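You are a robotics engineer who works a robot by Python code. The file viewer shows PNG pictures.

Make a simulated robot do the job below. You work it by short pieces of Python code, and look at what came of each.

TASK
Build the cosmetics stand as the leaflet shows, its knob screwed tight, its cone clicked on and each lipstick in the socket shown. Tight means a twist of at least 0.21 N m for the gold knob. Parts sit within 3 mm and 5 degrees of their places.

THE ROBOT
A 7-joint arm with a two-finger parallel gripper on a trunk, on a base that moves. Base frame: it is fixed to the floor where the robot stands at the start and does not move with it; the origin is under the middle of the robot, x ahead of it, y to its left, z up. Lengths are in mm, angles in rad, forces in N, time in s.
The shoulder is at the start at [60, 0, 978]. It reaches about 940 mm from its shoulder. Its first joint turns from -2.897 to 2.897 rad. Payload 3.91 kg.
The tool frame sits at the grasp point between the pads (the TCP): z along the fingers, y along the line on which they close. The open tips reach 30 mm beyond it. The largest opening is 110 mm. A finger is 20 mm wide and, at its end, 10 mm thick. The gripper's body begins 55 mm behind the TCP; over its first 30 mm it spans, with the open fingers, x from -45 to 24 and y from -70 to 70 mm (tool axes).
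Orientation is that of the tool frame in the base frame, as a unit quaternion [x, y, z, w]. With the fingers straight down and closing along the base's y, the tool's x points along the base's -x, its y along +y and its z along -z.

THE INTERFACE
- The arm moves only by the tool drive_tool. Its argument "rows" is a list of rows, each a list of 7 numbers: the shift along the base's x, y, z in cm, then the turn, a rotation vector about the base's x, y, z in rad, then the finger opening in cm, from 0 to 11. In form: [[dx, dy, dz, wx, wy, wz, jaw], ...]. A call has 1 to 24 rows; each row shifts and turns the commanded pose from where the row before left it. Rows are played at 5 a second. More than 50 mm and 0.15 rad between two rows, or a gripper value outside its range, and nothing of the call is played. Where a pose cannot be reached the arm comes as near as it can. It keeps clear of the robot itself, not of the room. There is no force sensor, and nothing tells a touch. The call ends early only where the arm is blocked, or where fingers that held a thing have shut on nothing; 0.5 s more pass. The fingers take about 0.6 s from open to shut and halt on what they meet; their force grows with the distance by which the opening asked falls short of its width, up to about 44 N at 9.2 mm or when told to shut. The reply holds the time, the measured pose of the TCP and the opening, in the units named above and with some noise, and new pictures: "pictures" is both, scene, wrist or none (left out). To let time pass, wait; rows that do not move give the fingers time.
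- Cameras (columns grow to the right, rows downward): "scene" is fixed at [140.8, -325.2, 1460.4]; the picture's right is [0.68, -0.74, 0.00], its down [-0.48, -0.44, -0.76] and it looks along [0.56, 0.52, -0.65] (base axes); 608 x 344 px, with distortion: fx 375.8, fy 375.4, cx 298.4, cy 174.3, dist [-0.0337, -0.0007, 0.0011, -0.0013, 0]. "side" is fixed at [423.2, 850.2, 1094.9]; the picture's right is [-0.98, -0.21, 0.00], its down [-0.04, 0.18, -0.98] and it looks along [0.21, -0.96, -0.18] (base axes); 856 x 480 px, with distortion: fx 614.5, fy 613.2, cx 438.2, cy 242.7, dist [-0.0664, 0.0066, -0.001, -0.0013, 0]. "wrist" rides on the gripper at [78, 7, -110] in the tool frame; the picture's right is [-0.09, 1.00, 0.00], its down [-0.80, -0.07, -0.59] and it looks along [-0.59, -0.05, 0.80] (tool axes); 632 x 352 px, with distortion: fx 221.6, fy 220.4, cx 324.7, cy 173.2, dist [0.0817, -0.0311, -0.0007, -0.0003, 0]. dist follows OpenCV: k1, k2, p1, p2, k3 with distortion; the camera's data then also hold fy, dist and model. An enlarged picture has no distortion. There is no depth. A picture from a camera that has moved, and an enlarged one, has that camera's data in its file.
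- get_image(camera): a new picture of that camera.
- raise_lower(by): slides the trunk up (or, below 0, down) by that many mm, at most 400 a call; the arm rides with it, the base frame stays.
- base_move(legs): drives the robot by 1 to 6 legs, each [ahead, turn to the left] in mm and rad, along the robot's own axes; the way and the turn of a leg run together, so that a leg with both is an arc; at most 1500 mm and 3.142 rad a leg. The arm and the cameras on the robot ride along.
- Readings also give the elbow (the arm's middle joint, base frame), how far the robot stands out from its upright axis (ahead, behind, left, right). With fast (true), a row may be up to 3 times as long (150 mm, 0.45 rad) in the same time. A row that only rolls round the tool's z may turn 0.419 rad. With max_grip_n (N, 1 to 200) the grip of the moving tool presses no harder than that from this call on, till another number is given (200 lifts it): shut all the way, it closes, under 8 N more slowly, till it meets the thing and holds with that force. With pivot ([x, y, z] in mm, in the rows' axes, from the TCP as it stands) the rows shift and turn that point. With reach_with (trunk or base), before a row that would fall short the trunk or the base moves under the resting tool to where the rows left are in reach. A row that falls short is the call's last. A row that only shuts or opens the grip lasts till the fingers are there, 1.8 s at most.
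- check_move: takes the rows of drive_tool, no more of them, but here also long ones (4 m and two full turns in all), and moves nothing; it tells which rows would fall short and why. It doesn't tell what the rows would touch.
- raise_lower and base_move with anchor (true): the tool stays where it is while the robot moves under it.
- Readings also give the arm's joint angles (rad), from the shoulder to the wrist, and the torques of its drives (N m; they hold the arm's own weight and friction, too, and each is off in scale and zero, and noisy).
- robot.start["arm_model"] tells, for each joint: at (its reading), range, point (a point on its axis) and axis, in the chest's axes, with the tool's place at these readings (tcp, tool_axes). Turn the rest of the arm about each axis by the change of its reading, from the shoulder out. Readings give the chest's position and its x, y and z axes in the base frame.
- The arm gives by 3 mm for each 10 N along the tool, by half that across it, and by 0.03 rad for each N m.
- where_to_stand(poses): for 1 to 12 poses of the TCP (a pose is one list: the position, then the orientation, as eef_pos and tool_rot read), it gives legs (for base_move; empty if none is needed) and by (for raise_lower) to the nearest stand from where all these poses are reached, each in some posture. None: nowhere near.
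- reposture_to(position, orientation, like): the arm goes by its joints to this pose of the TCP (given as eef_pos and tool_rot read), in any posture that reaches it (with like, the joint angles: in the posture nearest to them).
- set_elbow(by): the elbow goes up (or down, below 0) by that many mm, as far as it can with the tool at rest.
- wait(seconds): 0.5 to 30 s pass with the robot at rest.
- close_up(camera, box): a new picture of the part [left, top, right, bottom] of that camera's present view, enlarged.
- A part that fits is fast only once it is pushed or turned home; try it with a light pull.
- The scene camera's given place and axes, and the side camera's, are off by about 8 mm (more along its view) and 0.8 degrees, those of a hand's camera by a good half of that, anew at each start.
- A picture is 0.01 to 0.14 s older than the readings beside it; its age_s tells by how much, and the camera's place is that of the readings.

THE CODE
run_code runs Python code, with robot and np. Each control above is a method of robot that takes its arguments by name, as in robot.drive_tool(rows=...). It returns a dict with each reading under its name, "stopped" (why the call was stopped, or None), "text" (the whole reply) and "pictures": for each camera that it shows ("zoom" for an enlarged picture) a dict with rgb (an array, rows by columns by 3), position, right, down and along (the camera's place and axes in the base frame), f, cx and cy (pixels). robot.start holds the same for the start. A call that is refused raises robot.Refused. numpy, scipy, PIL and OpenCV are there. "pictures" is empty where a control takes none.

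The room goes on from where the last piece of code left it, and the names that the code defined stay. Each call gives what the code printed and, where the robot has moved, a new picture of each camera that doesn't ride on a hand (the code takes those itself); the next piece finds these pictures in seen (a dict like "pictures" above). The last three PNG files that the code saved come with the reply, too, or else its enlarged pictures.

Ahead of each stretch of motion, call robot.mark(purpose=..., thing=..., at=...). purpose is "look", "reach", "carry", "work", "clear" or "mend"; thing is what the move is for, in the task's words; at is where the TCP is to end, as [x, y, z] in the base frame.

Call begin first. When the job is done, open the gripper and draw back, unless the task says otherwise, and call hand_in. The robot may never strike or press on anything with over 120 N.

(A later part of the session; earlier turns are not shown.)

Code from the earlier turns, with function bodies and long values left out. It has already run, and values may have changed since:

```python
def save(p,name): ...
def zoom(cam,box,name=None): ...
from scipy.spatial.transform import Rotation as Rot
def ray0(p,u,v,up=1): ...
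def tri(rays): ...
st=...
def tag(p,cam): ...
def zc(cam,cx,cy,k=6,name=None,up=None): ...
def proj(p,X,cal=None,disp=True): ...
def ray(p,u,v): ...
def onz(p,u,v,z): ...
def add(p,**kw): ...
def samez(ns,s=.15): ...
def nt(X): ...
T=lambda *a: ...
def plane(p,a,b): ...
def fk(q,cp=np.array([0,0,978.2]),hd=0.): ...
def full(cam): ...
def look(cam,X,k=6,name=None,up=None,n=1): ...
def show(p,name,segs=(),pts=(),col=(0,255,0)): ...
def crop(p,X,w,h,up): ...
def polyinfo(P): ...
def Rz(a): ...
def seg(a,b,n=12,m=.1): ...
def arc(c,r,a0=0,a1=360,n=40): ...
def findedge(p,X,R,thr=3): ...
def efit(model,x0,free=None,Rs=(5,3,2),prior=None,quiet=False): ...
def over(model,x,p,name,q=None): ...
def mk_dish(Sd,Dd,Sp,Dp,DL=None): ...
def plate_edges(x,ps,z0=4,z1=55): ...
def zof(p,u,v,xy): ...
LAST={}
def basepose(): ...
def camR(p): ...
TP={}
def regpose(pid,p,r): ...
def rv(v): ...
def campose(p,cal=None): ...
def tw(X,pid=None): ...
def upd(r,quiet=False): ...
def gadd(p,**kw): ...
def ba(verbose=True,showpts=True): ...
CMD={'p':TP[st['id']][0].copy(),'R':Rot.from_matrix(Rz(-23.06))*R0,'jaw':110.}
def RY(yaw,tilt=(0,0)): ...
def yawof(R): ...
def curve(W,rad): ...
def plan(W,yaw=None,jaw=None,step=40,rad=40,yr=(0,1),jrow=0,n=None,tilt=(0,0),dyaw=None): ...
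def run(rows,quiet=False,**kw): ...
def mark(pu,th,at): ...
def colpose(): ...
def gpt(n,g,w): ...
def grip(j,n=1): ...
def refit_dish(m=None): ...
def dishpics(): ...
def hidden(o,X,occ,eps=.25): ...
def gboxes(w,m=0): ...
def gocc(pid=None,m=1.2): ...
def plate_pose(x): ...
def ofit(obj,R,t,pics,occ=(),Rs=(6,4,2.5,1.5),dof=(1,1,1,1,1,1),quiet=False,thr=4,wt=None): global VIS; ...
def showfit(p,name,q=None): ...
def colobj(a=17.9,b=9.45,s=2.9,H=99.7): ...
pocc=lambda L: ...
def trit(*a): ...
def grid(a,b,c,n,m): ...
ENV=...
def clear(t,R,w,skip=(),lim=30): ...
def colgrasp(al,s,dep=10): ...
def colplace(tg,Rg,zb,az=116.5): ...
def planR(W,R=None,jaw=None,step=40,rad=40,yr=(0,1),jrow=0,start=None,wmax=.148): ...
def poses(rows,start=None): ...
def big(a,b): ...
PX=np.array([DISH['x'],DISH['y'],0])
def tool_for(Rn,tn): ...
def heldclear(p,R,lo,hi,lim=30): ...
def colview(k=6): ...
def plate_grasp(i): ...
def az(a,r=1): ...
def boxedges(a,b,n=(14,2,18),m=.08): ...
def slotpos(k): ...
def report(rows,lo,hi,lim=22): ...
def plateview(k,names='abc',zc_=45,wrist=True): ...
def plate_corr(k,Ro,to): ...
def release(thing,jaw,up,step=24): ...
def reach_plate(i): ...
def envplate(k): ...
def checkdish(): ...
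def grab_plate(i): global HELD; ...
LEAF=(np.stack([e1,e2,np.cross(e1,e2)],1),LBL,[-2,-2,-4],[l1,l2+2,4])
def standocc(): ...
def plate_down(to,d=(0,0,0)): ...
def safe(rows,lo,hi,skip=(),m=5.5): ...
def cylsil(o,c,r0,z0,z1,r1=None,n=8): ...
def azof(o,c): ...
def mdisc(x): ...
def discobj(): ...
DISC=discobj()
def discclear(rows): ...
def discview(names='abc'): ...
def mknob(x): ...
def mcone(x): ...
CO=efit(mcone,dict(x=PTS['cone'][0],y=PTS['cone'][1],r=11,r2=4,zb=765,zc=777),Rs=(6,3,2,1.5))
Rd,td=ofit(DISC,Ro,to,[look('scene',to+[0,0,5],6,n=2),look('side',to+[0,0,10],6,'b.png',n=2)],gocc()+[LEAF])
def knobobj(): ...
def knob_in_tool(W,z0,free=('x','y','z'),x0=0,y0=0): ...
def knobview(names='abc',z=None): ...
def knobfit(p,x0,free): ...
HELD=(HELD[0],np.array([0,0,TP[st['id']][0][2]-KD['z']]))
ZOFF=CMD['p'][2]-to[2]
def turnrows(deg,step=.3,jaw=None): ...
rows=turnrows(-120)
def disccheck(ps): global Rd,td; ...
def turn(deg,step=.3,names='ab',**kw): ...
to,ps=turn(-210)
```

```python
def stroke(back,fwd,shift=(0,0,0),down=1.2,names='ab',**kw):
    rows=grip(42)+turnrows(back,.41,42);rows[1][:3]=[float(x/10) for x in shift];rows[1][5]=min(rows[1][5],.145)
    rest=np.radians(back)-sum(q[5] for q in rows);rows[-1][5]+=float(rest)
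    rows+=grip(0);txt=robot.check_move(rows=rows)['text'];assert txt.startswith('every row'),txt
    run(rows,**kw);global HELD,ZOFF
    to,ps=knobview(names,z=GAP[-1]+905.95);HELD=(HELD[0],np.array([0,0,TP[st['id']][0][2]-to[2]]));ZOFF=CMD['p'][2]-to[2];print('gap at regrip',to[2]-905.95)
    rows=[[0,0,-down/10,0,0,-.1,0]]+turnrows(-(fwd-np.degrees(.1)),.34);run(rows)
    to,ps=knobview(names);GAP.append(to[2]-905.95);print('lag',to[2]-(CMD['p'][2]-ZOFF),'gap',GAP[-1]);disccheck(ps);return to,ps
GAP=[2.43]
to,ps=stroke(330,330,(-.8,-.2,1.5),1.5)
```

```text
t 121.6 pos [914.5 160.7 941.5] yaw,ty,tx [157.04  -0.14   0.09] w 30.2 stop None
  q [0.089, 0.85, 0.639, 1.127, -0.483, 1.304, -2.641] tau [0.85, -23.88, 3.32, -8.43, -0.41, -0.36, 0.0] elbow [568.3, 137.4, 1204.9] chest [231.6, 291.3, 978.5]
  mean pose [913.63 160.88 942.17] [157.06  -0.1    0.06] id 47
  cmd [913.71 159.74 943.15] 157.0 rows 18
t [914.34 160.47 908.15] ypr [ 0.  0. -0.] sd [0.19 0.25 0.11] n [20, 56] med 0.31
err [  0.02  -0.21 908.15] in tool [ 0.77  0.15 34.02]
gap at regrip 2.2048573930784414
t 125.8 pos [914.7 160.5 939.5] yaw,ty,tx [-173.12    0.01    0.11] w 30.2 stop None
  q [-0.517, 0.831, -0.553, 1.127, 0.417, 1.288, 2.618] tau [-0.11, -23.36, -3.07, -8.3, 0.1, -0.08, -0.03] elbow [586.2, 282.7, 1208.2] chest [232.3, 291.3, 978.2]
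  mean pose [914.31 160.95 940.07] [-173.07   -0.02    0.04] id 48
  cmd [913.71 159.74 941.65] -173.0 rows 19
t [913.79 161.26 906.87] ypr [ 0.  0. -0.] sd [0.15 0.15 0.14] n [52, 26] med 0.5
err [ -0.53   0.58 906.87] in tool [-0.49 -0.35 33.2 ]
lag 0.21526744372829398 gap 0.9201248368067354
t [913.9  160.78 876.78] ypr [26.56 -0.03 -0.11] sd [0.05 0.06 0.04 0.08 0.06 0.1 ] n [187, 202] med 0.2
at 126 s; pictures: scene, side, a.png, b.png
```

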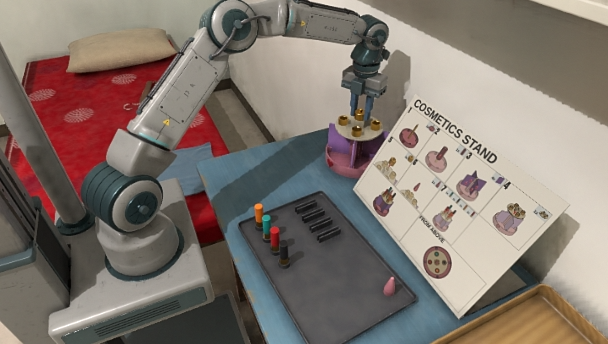

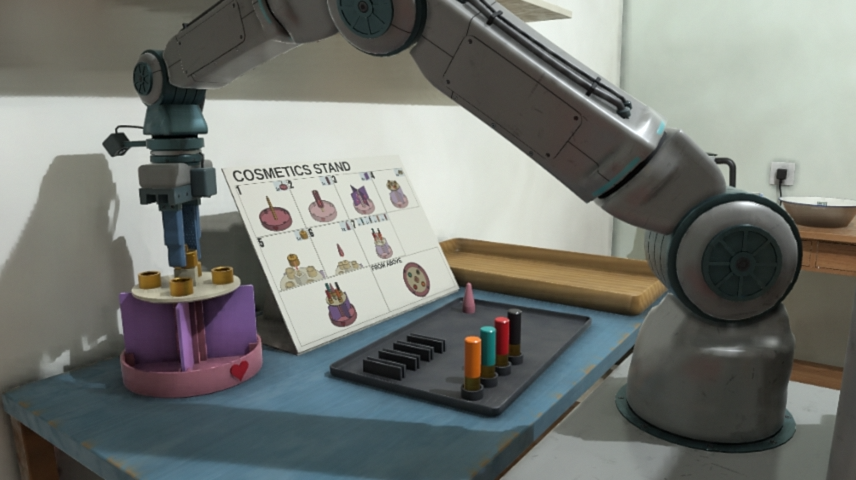

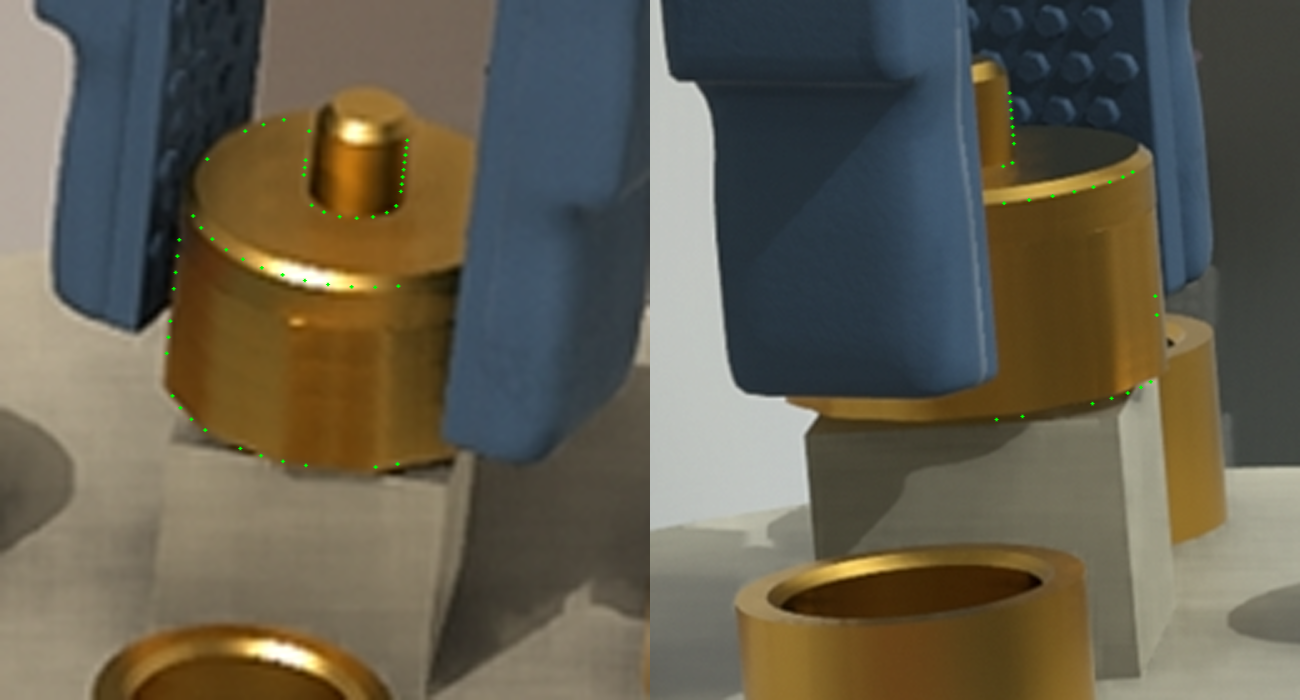

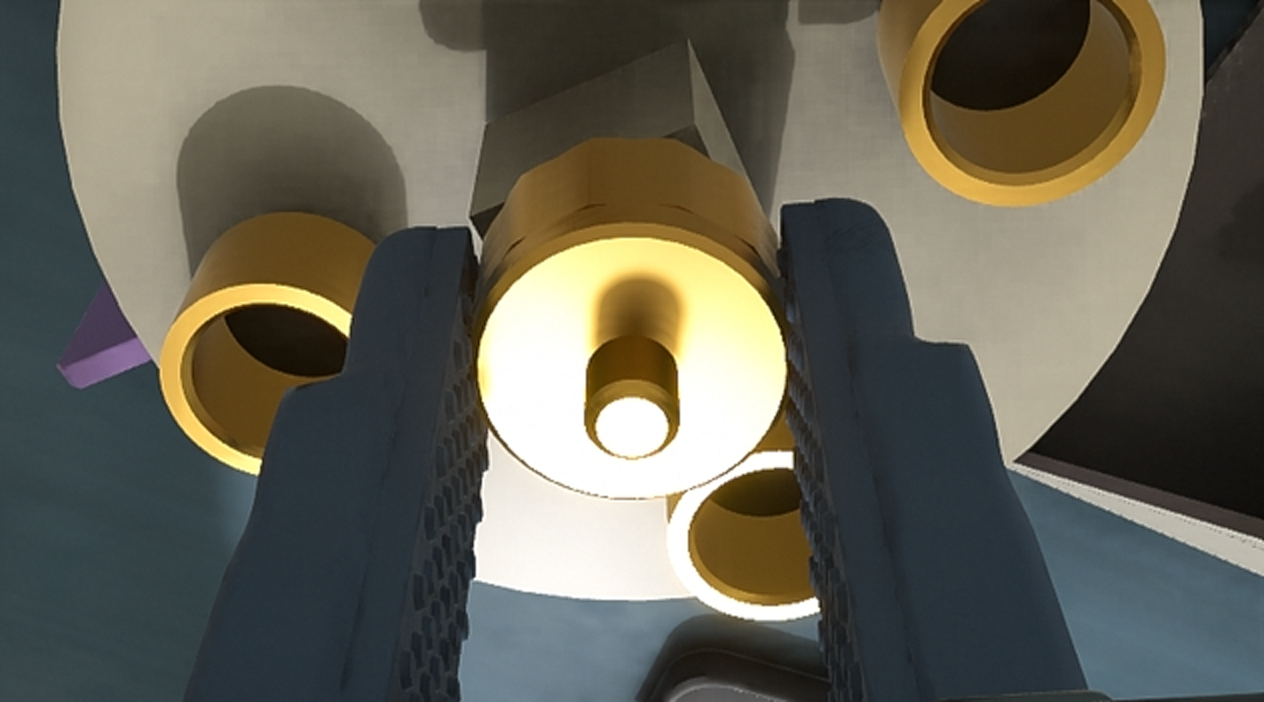

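```python
to,ps=stroke(330,190,(0,0,.5),1.5,max_grip_n=20)
```

```text
t 130.7 pos [914.2 160.3 940.7] yaw,ty,tx [157.04  -0.02   0.11] w 30.7 stop None
  q [0.091, 0.855, 0.644, 1.122, -0.487, 1.309, -2.639] tau [0.72, -23.49, 3.13, -7.28, -0.22, 0.48, 0.02] elbow [567.3, 141.9, 1205.7] chest [232.5, 291.3, 978.2]
  mean pose [913.87 160.84 940.53] [157.02   0.03   0.1 ] id 49
  cmd [913.71 159.74 942.15] 157.0 rows 18
t [914.32 160.46 907.  ] ypr [ 0.  0. -0.] sd [0.14 0.18 0.1 ] n [18, 56] med 0.17
err [  0.01  -0.22 907.  ] in tool [ 0.61  0.21 33.53]
gap at regrip 1.0515447223976935
t 133.5 pos [914.5 160.3 940.8] yaw,ty,tx [-32.99   0.08   0.14] w 30.6 stop None
  q [-0.26, 0.775, -0.049, 1.129, 0.037, 1.237, 0.387] tau [0.05, -23.31, -0.58, -8.27, -0.13, 0.18, -0.03] elbow [577.1, 226.6, 1223.6] chest [232.3, 291.2, 978.1]
  mean pose [914.32 160.96 940.56] [-33.     0.01   0.1 ] id 50
  cmd [913.71 159.74 940.65] -33.0 rows 12
t [913.59 161.61 906.55] ypr [ 0.  0. -0.] sd [0.13 0.15 0.11] n [28, 62] med 0.29
err [ -0.73   0.93 906.55] in tool [ 0.93  0.09 34.01]
lag 1.0466150272993673 gap 0.5981597496970608
t [913.89 160.82 876.8 ] ypr [26.62 -0.03 -0.1 ] sd [0.05 0.06 0.04 0.07 0.06 0.08] n [182, 201] med 0.18
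at 133 s; pictures: scene, side, a.png, b.png
```

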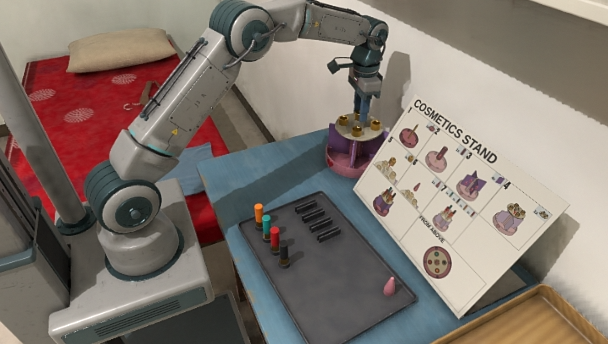

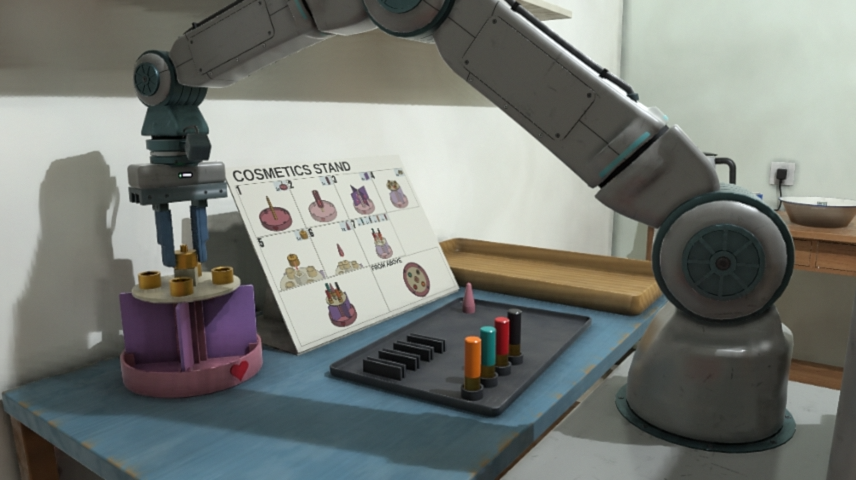

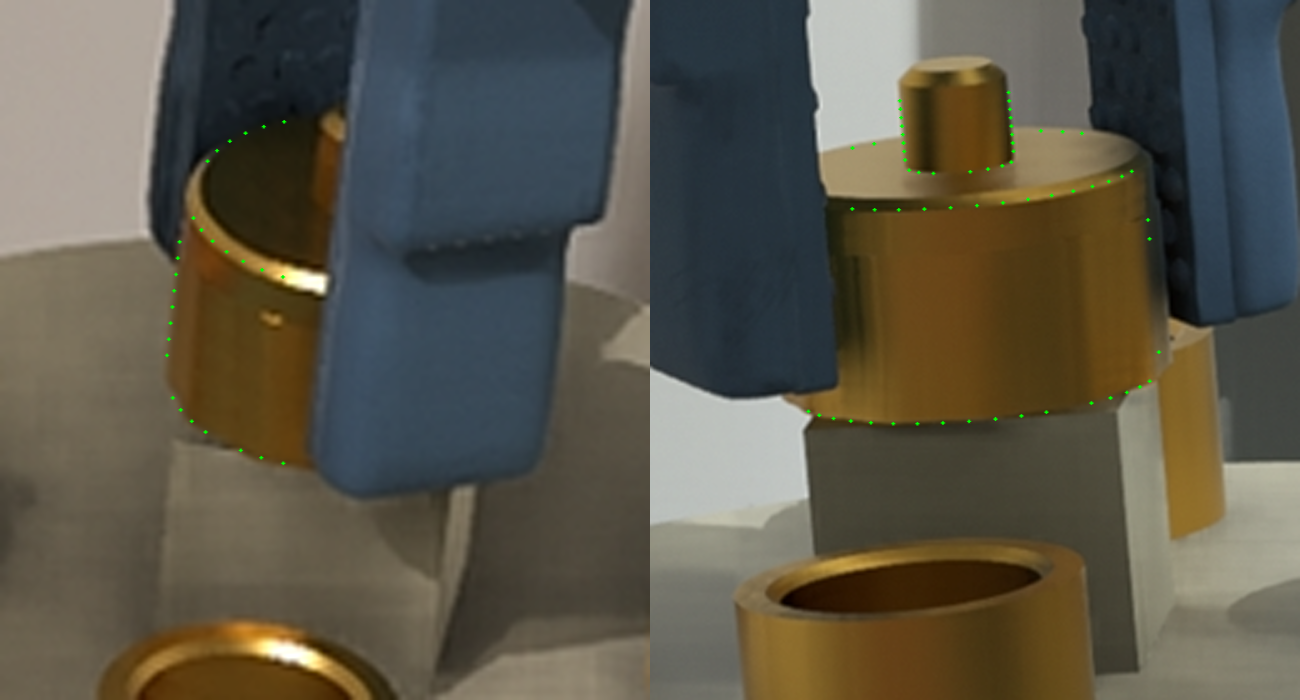

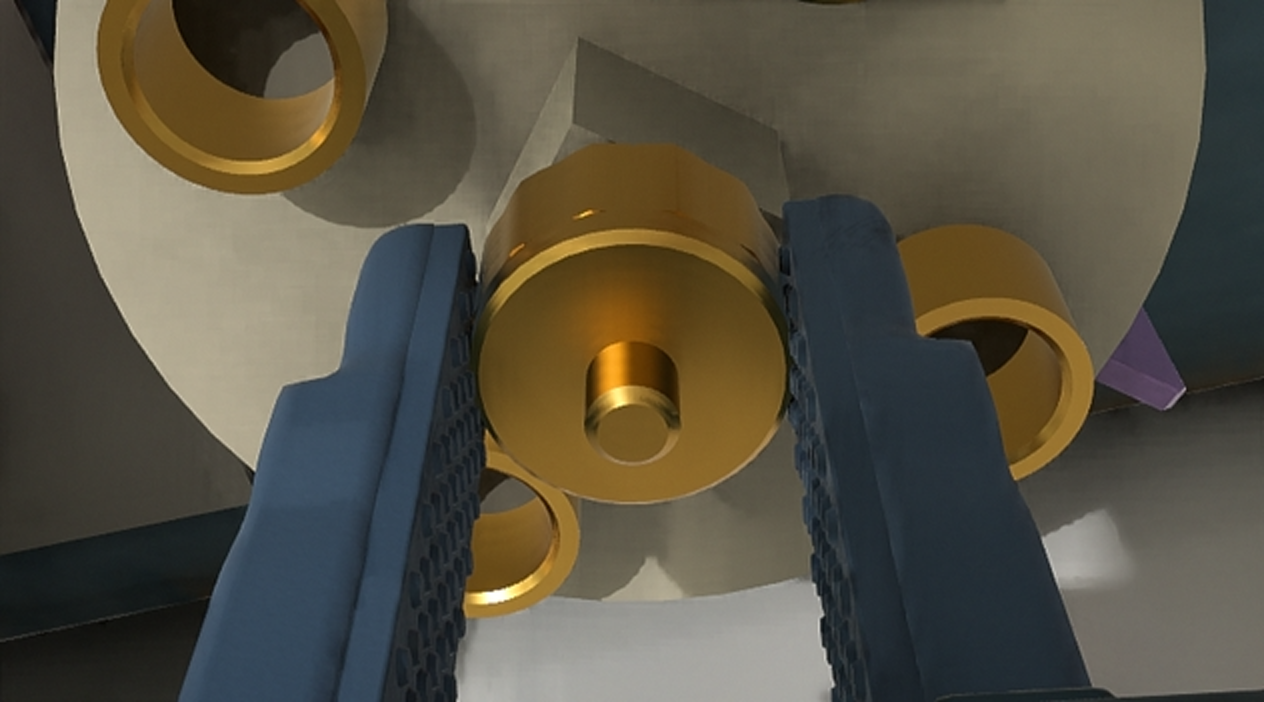

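```python
def creep(deg,n,first=None):
    y0=Rot.from_matrix(Rd).as_euler('zyx',degrees=True)[0]
    for i in range(n):
        rows=[[0,0,0,0,0,float(-np.radians(deg)/3),0] for _ in range(3)]
        if i==0 and first: rows[0][2]=-first/10
        run(rows,True);ps=[look('scene',td+[0,0,25],6),look('side',td+[0,0,25],6)];disccheck(ps)
        y=Rot.from_matrix(Rd).as_euler('zyx',degrees=True)[0];tau=LAST['joint torques']
        print('cmd %.1f meas %.2f'%(yawof(CMD['R']),yawof(Rot.from_matrix(TP[st['id']][1]))),'tau',tau,'w',st['w'],'q7',LAST['joint angles'][6],'stand %.2f'%y)
        if tau[6]>.12 or abs(y-y0)>1: break
creep(20,7,1.5)
to,ps=knobview('ab');print('gap',to[2]-905.95)
```

```text
t [913.78 160.81 876.77] ypr [26.62 -0.06 -0.13] sd [0.05 0.06 0.04 0.07 0.06 0.08] n [169, 204] med 0.17
cmd -53.0 meas -53.03 tau [0.87, -20.51, -1.55, -6.33, -0.25, 0.38, -0.04] w 30.6 q7 0.705 stand 26.62
t [913.88 160.72 876.75] ypr [26.61 -0.05 -0.14] sd [0.05 0.07 0.04 0.08 0.06 0.09] n [173, 205] med 0.2
cmd -73.0 meas -73.16 tau [0.29, -20.83, -1.12, -6.4, 0.0, -0.14, -0.01] w 30.6 q7 1.026 stand 26.61
t [913.88 160.7  876.75] ypr [26.58 -0.05 -0.14] sd [0.05 0.07 0.04 0.08 0.06 0.09] n [169, 202] med 0.18
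cmd -93.0 meas -93.24 tau [1.51, -21.96, -2.86, -7.42, -0.41, -0.08, -0.05] w 30.6 q7 1.346 stand 26.58
t [913.89 160.7  876.75] ypr [26.6  -0.04 -0.14] sd [0.05 0.07 0.04 0.07 0.06 0.1 ] n [170, 204] med 0.18
cmd -113.0 meas -113.20 tau [1.33, -22.01, -2.98, -6.92, -0.43, 0.44, -0.07] w 30.6 q7 1.663 stand 26.60
t [913.87 160.7  876.76] ypr [26.59 -0.04 -0.13] sd [0.05 0.06 0.04 0.07 0.06 0.1 ] n [174, 203] med 0.18
cmd -133.0 meas -132.96 tau [0.94, -20.54, -3.1, -5.51, -0.32, 0.31, -0.01] w 30.6 q7 1.977 stand 26.59
t [913.86 160.71 876.77] ypr [26.59 -0.04 -0.14] sd [0.05 0.06 0.04 0.07 0.06 0.1 ] n [173, 200] med 0.17
cmd -153.0 meas -153.34 tau [0.76, -22.23, -3.33, -6.07, -0.3, 0.03, -0.04] w 30.6 q7 2.302 stand 26.59
t [913.85 160.72 876.77] ypr [26.59 -0.04 -0.14] sd [0.05 0.06 0.04 0.07 0.06 0.1 ] n [172, 199] med 0.18
cmd -173.0 meas -173.30 tau [0.96, -21.32, -3.53, -6.91, -0.39, 0.44, -0.02] w 30.6 q7 2.62 stand 26.59
t [914.02 160.89 907.  ] ypr [ 0.  0. -0.] sd [0.14 0.15 0.11] n [44, 18] med 0.17
err [ -0.3    0.21 907.  ] in tool [-0.05  0.26 33.32]
gap 1.045998528028349
at 140 s; pictures: scene, side, a.png, b.png
```

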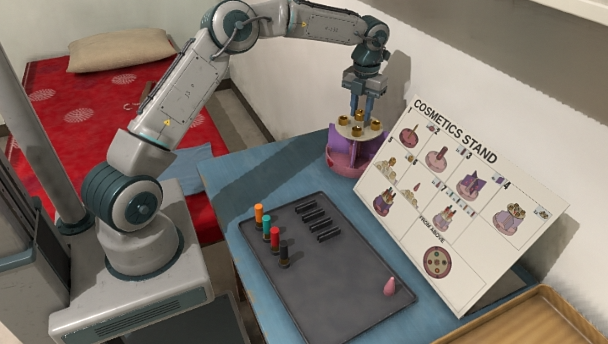

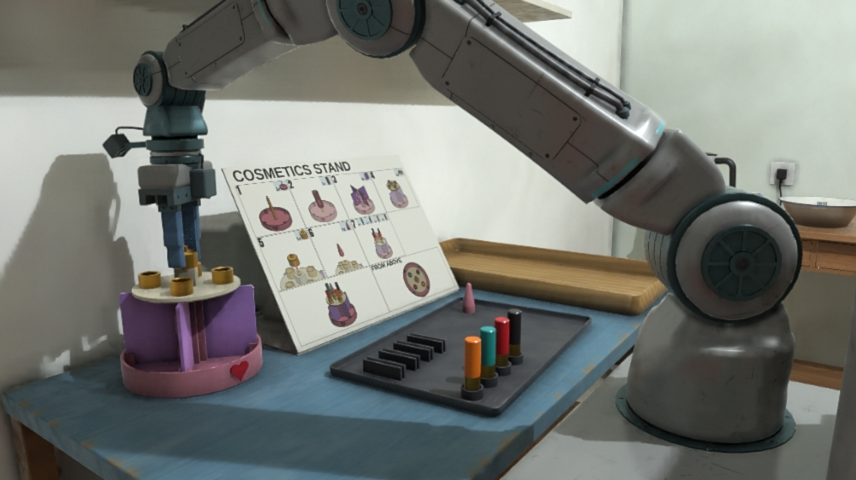

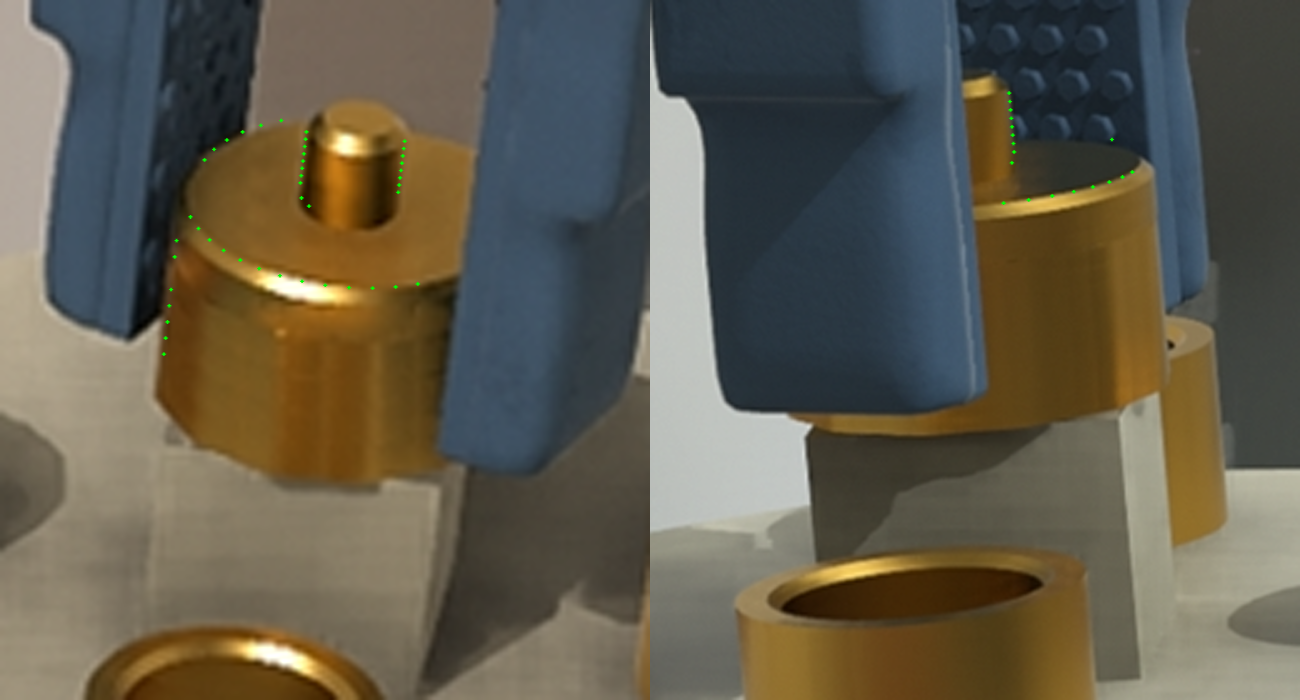

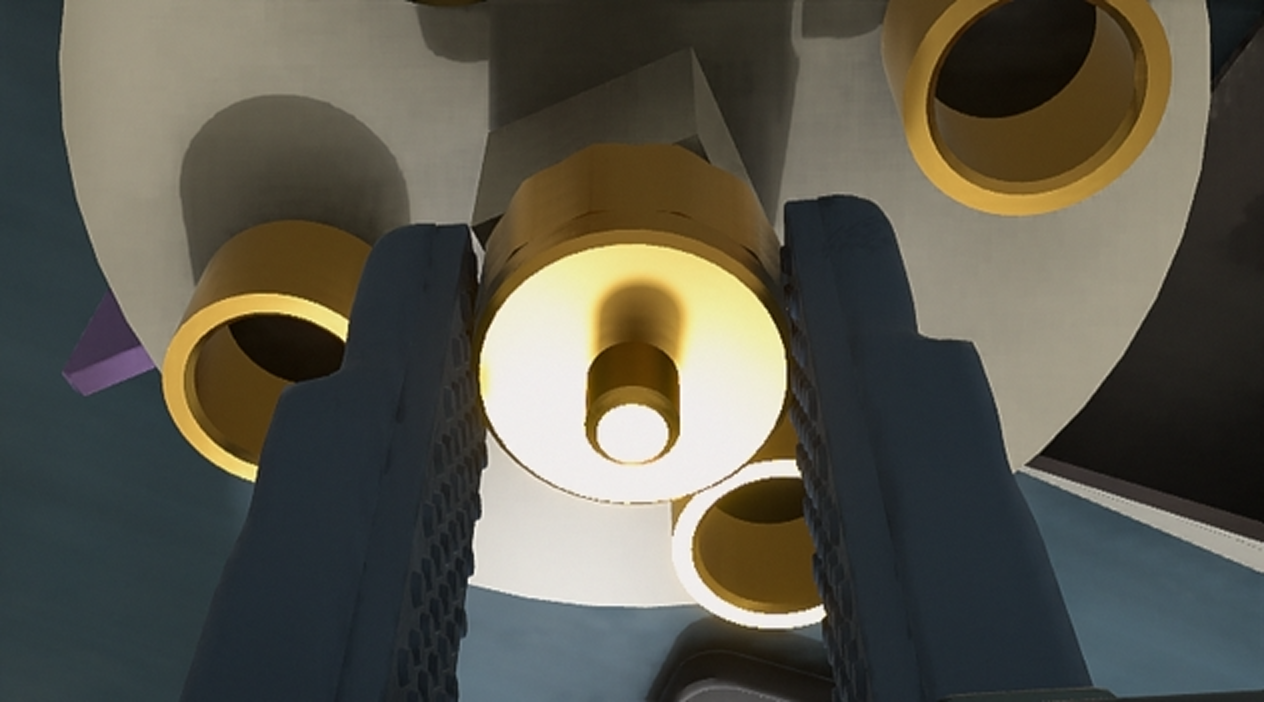

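```python
rows=grip(42)+[[0,0,.14,0,0,.14,4.2]]+turnrows(210-np.degrees(.14),.41,42)+grip(0)
assert robot.check_move(rows=rows)['text'].startswith('every');run(rows)
to,ps=knobview('cb',z=905.85);print('gap',to[2]-905.95);Wref=ps[2]
creep(15,13,2)
to,ps=knobview('ab',z=905.7);print('gap',to[2]-905.95);show(Wref,'c.png');
```

```text
t 143.8 pos [913.1 160.4 939.6] yaw,ty,tx [36.83 -0.18  0.18] w 30.6 stop None
  q [-0.115, 0.782, 0.222, 1.133, -0.164, 1.241, -0.719] tau [-0.34, -24.23, 1.7, -8.11, -0.03, -0.03, -0.06] elbow [569.7, 191.0, 1219.3] chest [232.3, 291.2, 978.2]
  mean pose [913.58 160.54 939.17] [36.89 -0.14  0.11] id 58
  cmd [913.71 159.74 940.55] 37.0 rows 13
t [913.39 160.37 906.35] ypr [ 0.  0. -0.] sd [0.14 0.14 0.24] n [46, 15] med 0.28
err [ -0.92  -0.31 906.35] in tool [ 0.35 -0.03 32.82]
gap 0.39682930075537115
t [913.84 160.7  876.77] ypr [26.62 -0.05 -0.13] sd [0.05 0.06 0.04 0.07 0.06 0.08] n [168, 200] med 0.16
cmd 22.0 meas 21.89 tau [-0.39, -21.83, 0.87, -6.87, 0.13, -0.13, -0.04] w 30.6 q7 -0.48 stand 26.62
t [913.84 160.7  876.77] ypr [26.61 -0.05 -0.13] sd [0.05 0.07 0.04 0.07 0.06 0.08] n [166, 201] med 0.18
cmd 7.0 meas 6.90 tau [-0.3, -22.63, 0.87, -7.24, 0.15, -0.07, -0.02] w 30.6 q7 -0.243 stand 26.61
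t [913.85 160.7  876.77] ypr [26.61 -0.05 -0.13] sd [0.05 0.07 0.04 0.07 0.06 0.08] n [164, 199] med 0.18
cmd -8.0 meas -7.80 tau [-0.4, -21.95, -0.02, -8.48, -0.02, -0.38, 0.02] w 30.6 q7 -0.007 stand 26.61
t [913.84 160.7  876.77] ypr [26.6  -0.05 -0.14] sd [0.05 0.07 0.04 0.07 0.06 0.08] n [163, 199] med 0.17
cmd -23.0 meas -23.10 tau [0.47, -20.89, -0.69, -7.8, -0.05, -0.44, -0.07] w 30.6 q7 0.236 stand 26.60
t [913.85 160.7  876.76] ypr [26.62 -0.04 -0.14] sd [0.05 0.07 0.04 0.07 0.06 0.08] n [162, 203] med 0.17
cmd -38.0 meas -37.96 tau [0.35, -21.87, -0.94, -8.36, -0.05, -0.38, -0.04] w 30.6 q7 0.471 stand 26.62
t [913.87 160.69 876.74] ypr [26.59 -0.05 -0.15] sd [0.05 0.06 0.04 0.07 0.06 0.08] n [172, 203] med 0.17
cmd -53.0 meas -52.97 tau [-0.13, -21.84, -0.98, -7.31, 0.11, -0.03, 0.12] w 30.6 q7 0.71 stand 26.59
t [913.86 160.68 876.72] ypr [26.59 -0.05 -0.15] sd [0.05 0.07 0.04 0.07 0.06 0.08] n [168, 204] med 0.18
cmd -68.0 meas -67.55 tau [-0.17, -22.06, -1.32, -6.81, 0.26, -0.07, 0.26] w 30.6 q7 0.942 stand 26.59
t [913.7  161.43 905.79] ypr [ 0.  0. -0.] sd [0.16 0.19 0.09] n [12, 60] med 0.33
err [ -0.62   0.75 905.79] in tool [ 0.27 -0.91 33.7 ]
gap -0.16278300652538746
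at 150 s; pictures: scene, side, a.png, b.png, c.png
```

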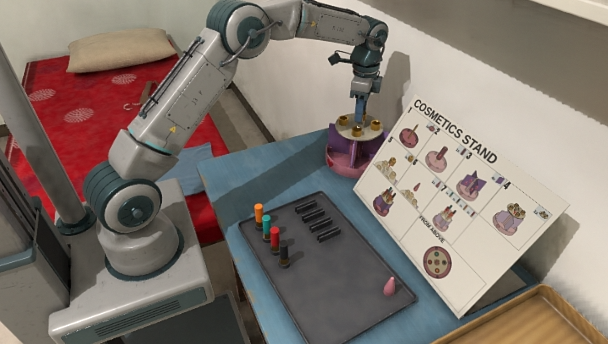

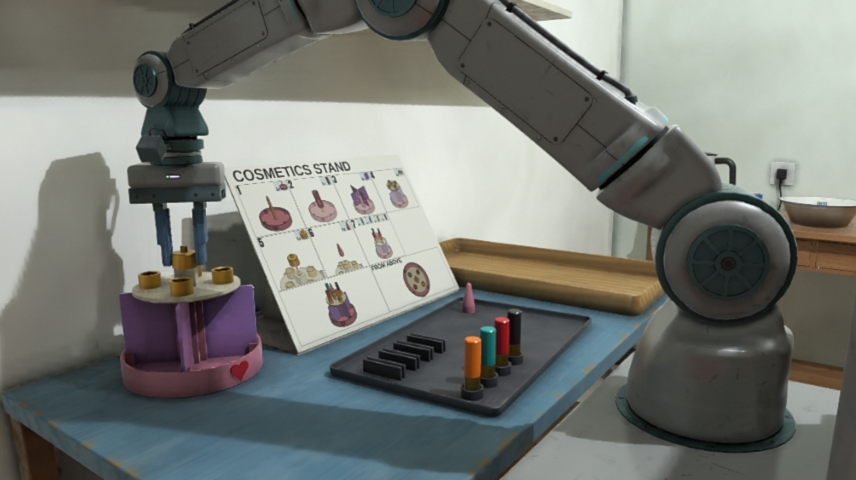

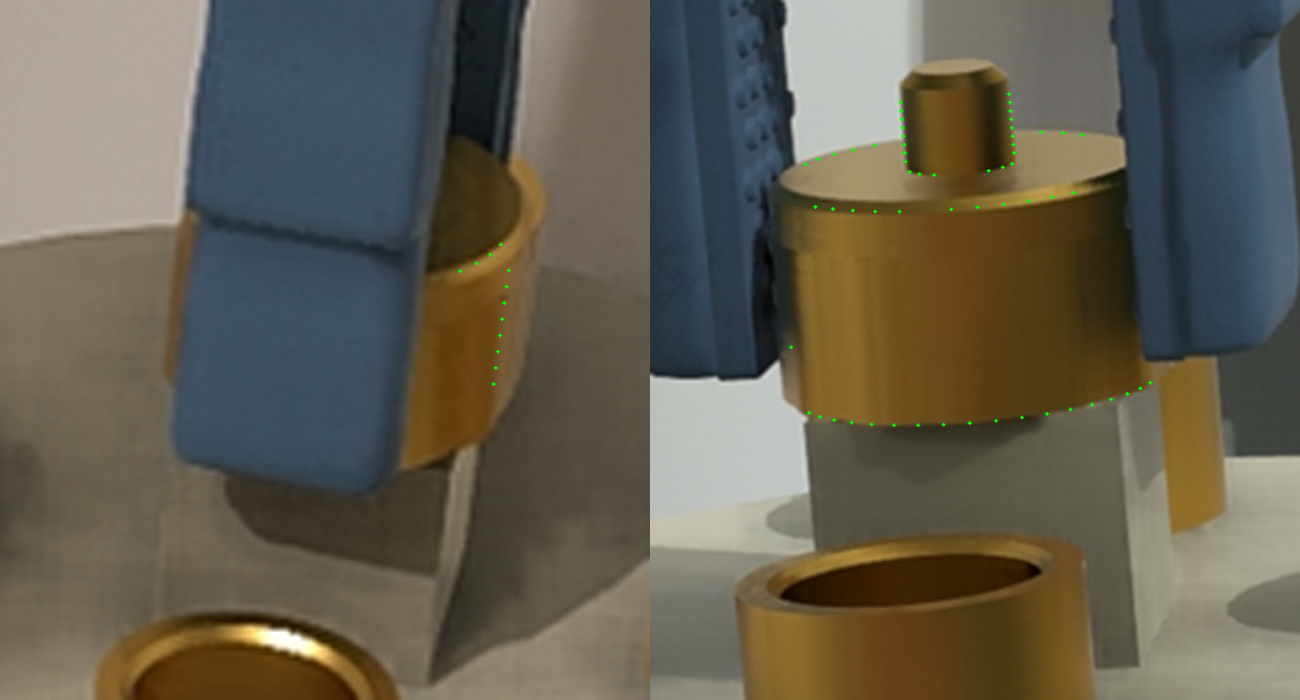

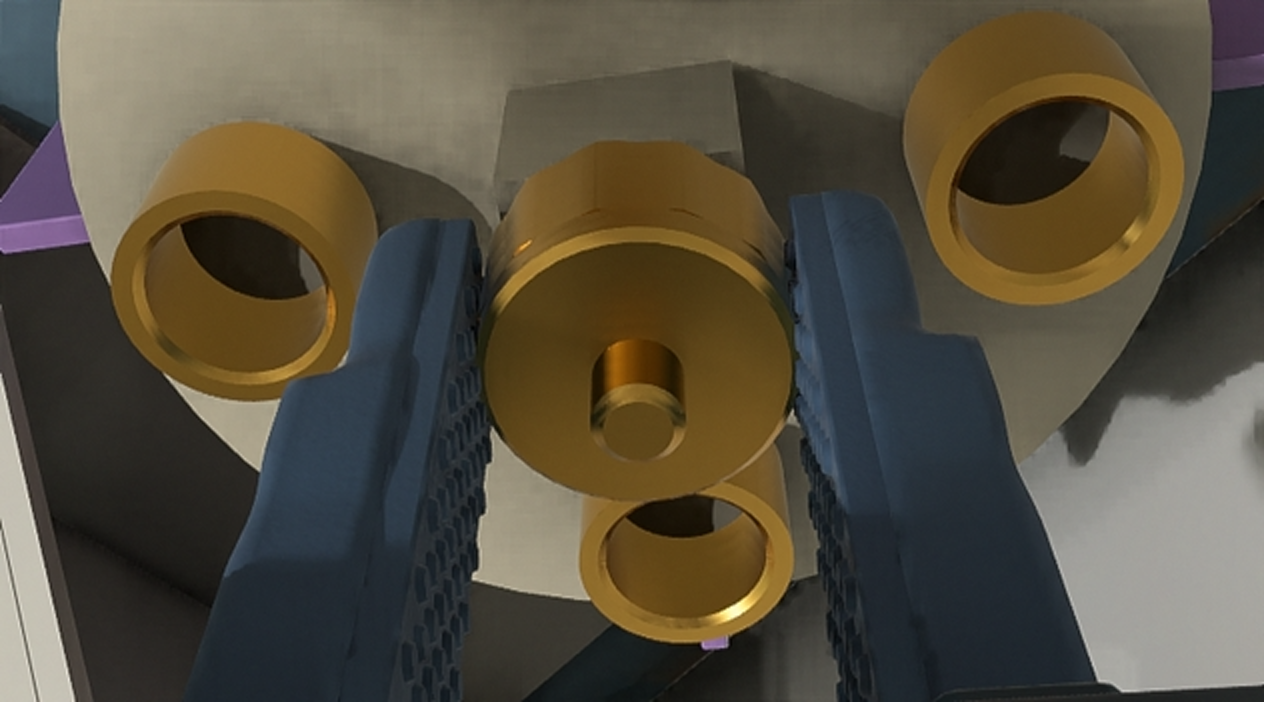

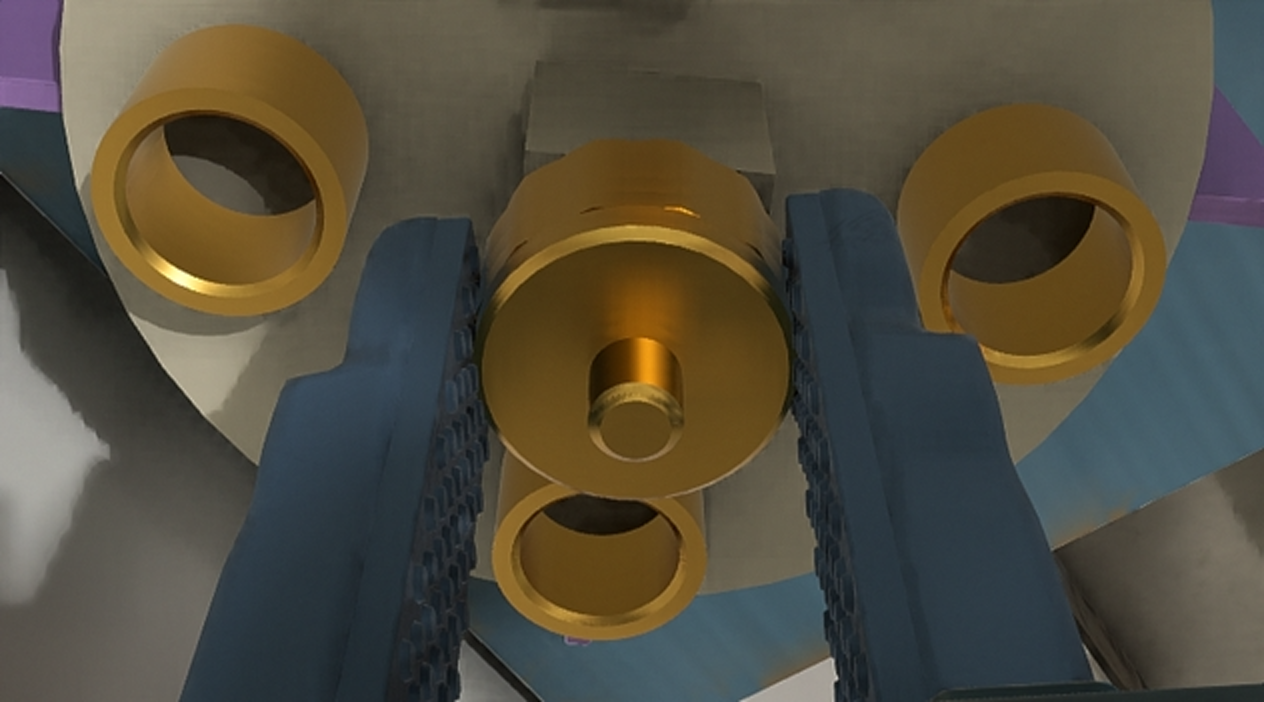

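```python
creep(7,1)
to,ps=knobview('ab',z=905.7);print('gap',to[2]-905.95)
```

```text
t [913.87 160.67 876.71] ypr [26.56 -0.04 -0.14] sd [0.05 0.07 0.04 0.07 0.06 0.09] n [172, 204] med 0.17
cmd -75.0 meas -74.47 tau [-0.01, -22.07, -1.18, -6.9, 0.25, -0.12, 0.27] w 30.6 q7 1.052 stand 26.56
t [915.17 159.37 905.21] ypr [ 0.  0. -0.] sd [0.13 0.16 0.09] n [21, 57] med 0.23
err [  0.85  -1.31 905.21] in tool [-1.02  0.84 34.1 ]
gap -0.7364939523511111
at 151 s; pictures: scene, side, a.png, b.png
```

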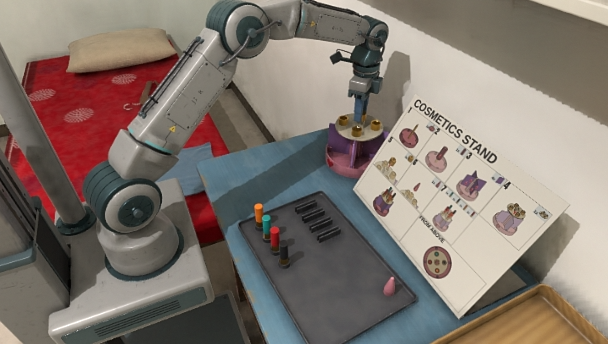

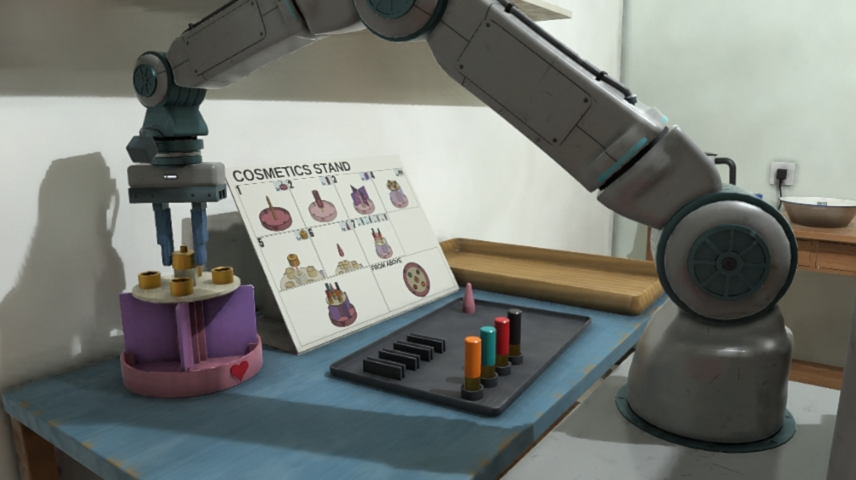

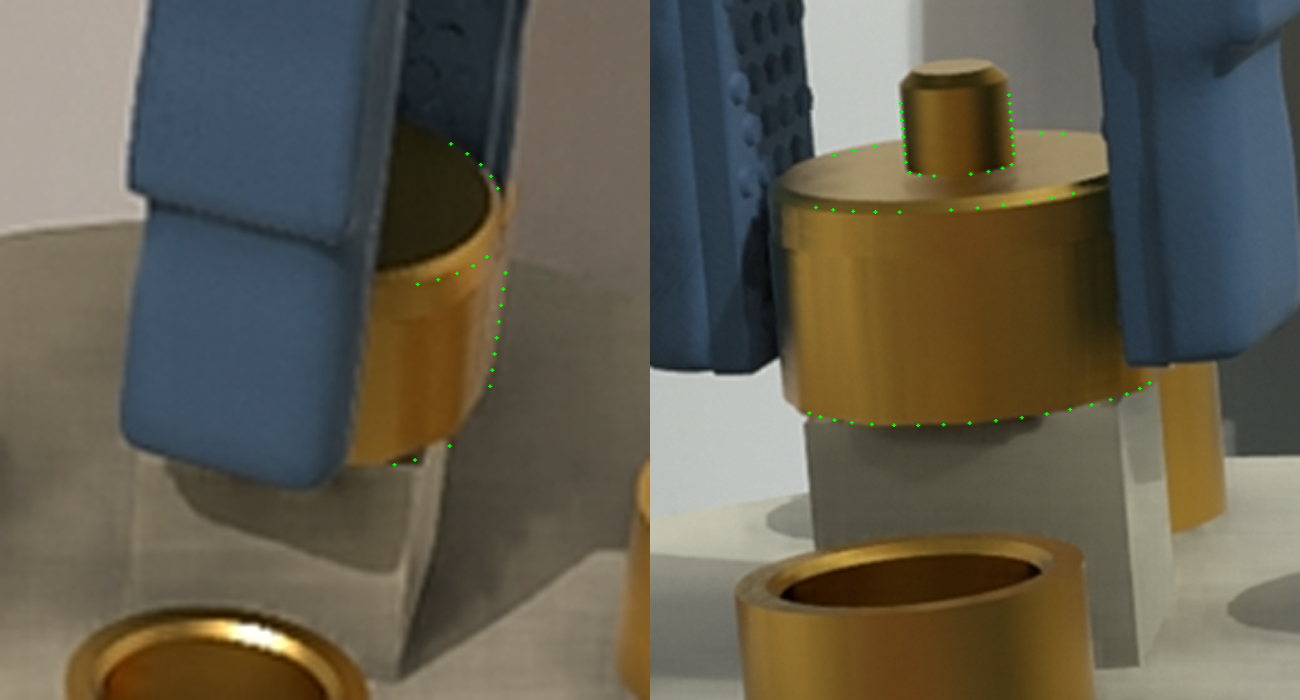

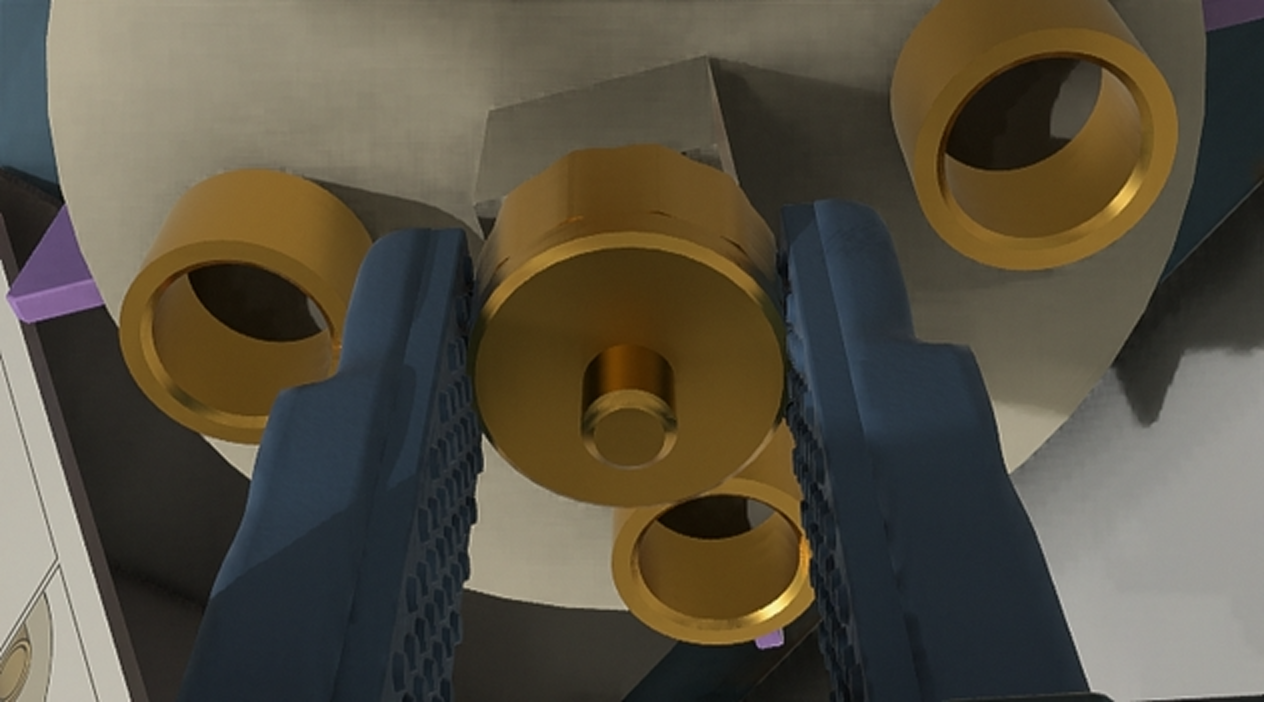

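```python
release('gold knob',42,44)
ENV['knob']=np.concatenate([arc(PX+[0,0,926],15,n=24),arc(PX+[0,0,935],4.5,n=8)]);cone_env=ENV.pop('cone')
pk_=[look('scene',PX+[0,0,920],6,n=3),look('side',PX+[0,0,920],6,n=3)]
def mpin(x):
    M=[];c=np.array([x['x'],x['y'],0])
    for p in pk_:
        o=campose(p)[0];a=azof(o,c)
        M+=[(p,E) for E in cylsil(o,c[:2],x['rp'],x['zt'],x['zp']-1.2)+cylsil(o,c[:2],x['r'],x['zt']-19,x['zt']-6)]+[(p,arc(c+[0,0,x['zt']],x['rp'],a-60,a+60,8))]
        if p['cam']=='side': M+=[(p,arc(c+[0,0,x['zp']],3.5,a+125,a+235,8))]
    return M
PIN=efit(mpin,dict(x=914.1,y=160.6,rp=4.5,r=15.3,zt=926,zp=935),Rs=(3,2,1.5))
save(np.hstack([over(mpin,PIN,pk_[0],None,crop(pk_[0],PX+[0,0,920],130,140,5)),over(mpin,PIN,pk_[1],None,crop(pk_[1],PX+[0,0,920],260,280,2.5))]),'b.png')
g=np.array([CO['x'],CO['y'],797.3]);c=CMD['p'];mark('reach','cone',g)
rows=planR([c+[-110,-25,8],[g[0],g[1],915],g+[0,-.7,0]],RY(-20),jaw=36,jrow=4,rad=[60,60],step=38,yr=(.15,.85))
safe(rows,None,None);run(rows,max_grip_n=200)
def coneobj():
    c=np.zeros(3)
    def edges(o):
        a=azof(o,c)
        return cylsil(o,c[:2],11.03,0,12)+cylsil(o,c[:2],11.03,12,47.7,4.05,18)+[arc(c,11.03,a-75,a+75,16),arc([0,0,11.95],11.03,a-75,a+75,16)]
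    return dict(boxes=[],edges=edges)
CONE=coneobj()
W=look('wrist',g-[0,0,5],3);_,tk=ofit(CONE,np.eye(3),np.array([CO['x'],CO['y'],CO['zb']]),[W],gocc(),dof=(1,1,0,0,0,0));t,R=TP[st['id']];print((tk-t)@R);showfit(W,'a.png');
```

```text
x=914.16(0.09) y=160.81(0.11) rp=4.43(0.06) r=14.93(0.12) zt=925.94(0.09) zp=934.94(0.10) | n 84 med 0.16
21 {'g:knob': 18.7, 'g:table': 7.3} every row is in reach
t 157.0 pos [ 589.4 -163.6  797.4] yaw,ty,tx [-20.39   0.11   0.02] w 35.9 stop None
  q [0.475, 0.7, -0.108, 1.745, 0.103, 0.703, -0.682] tau [-0.09, -21.24, -0.36, -6.36, 0.0, -0.04, -0.06] elbow [458.2, 54.6, 1243.4] chest [232.3, 291.1, 978.2]
  mean pose [ 589.19 -163.58  797.25] [-20.44   0.15  -0.02] id 68
  cmd [ 588.67 -165.43  797.3 ] -20.0 rows 21
t [ 588.41 -164.13  764.28] ypr [ 0.  0. -0.] sd [0.08 0.07] n [79] med 0.19
[ 0.47 -0.75 32.98]
at 157 s; pictures: scene, side, b.png, a.png
```

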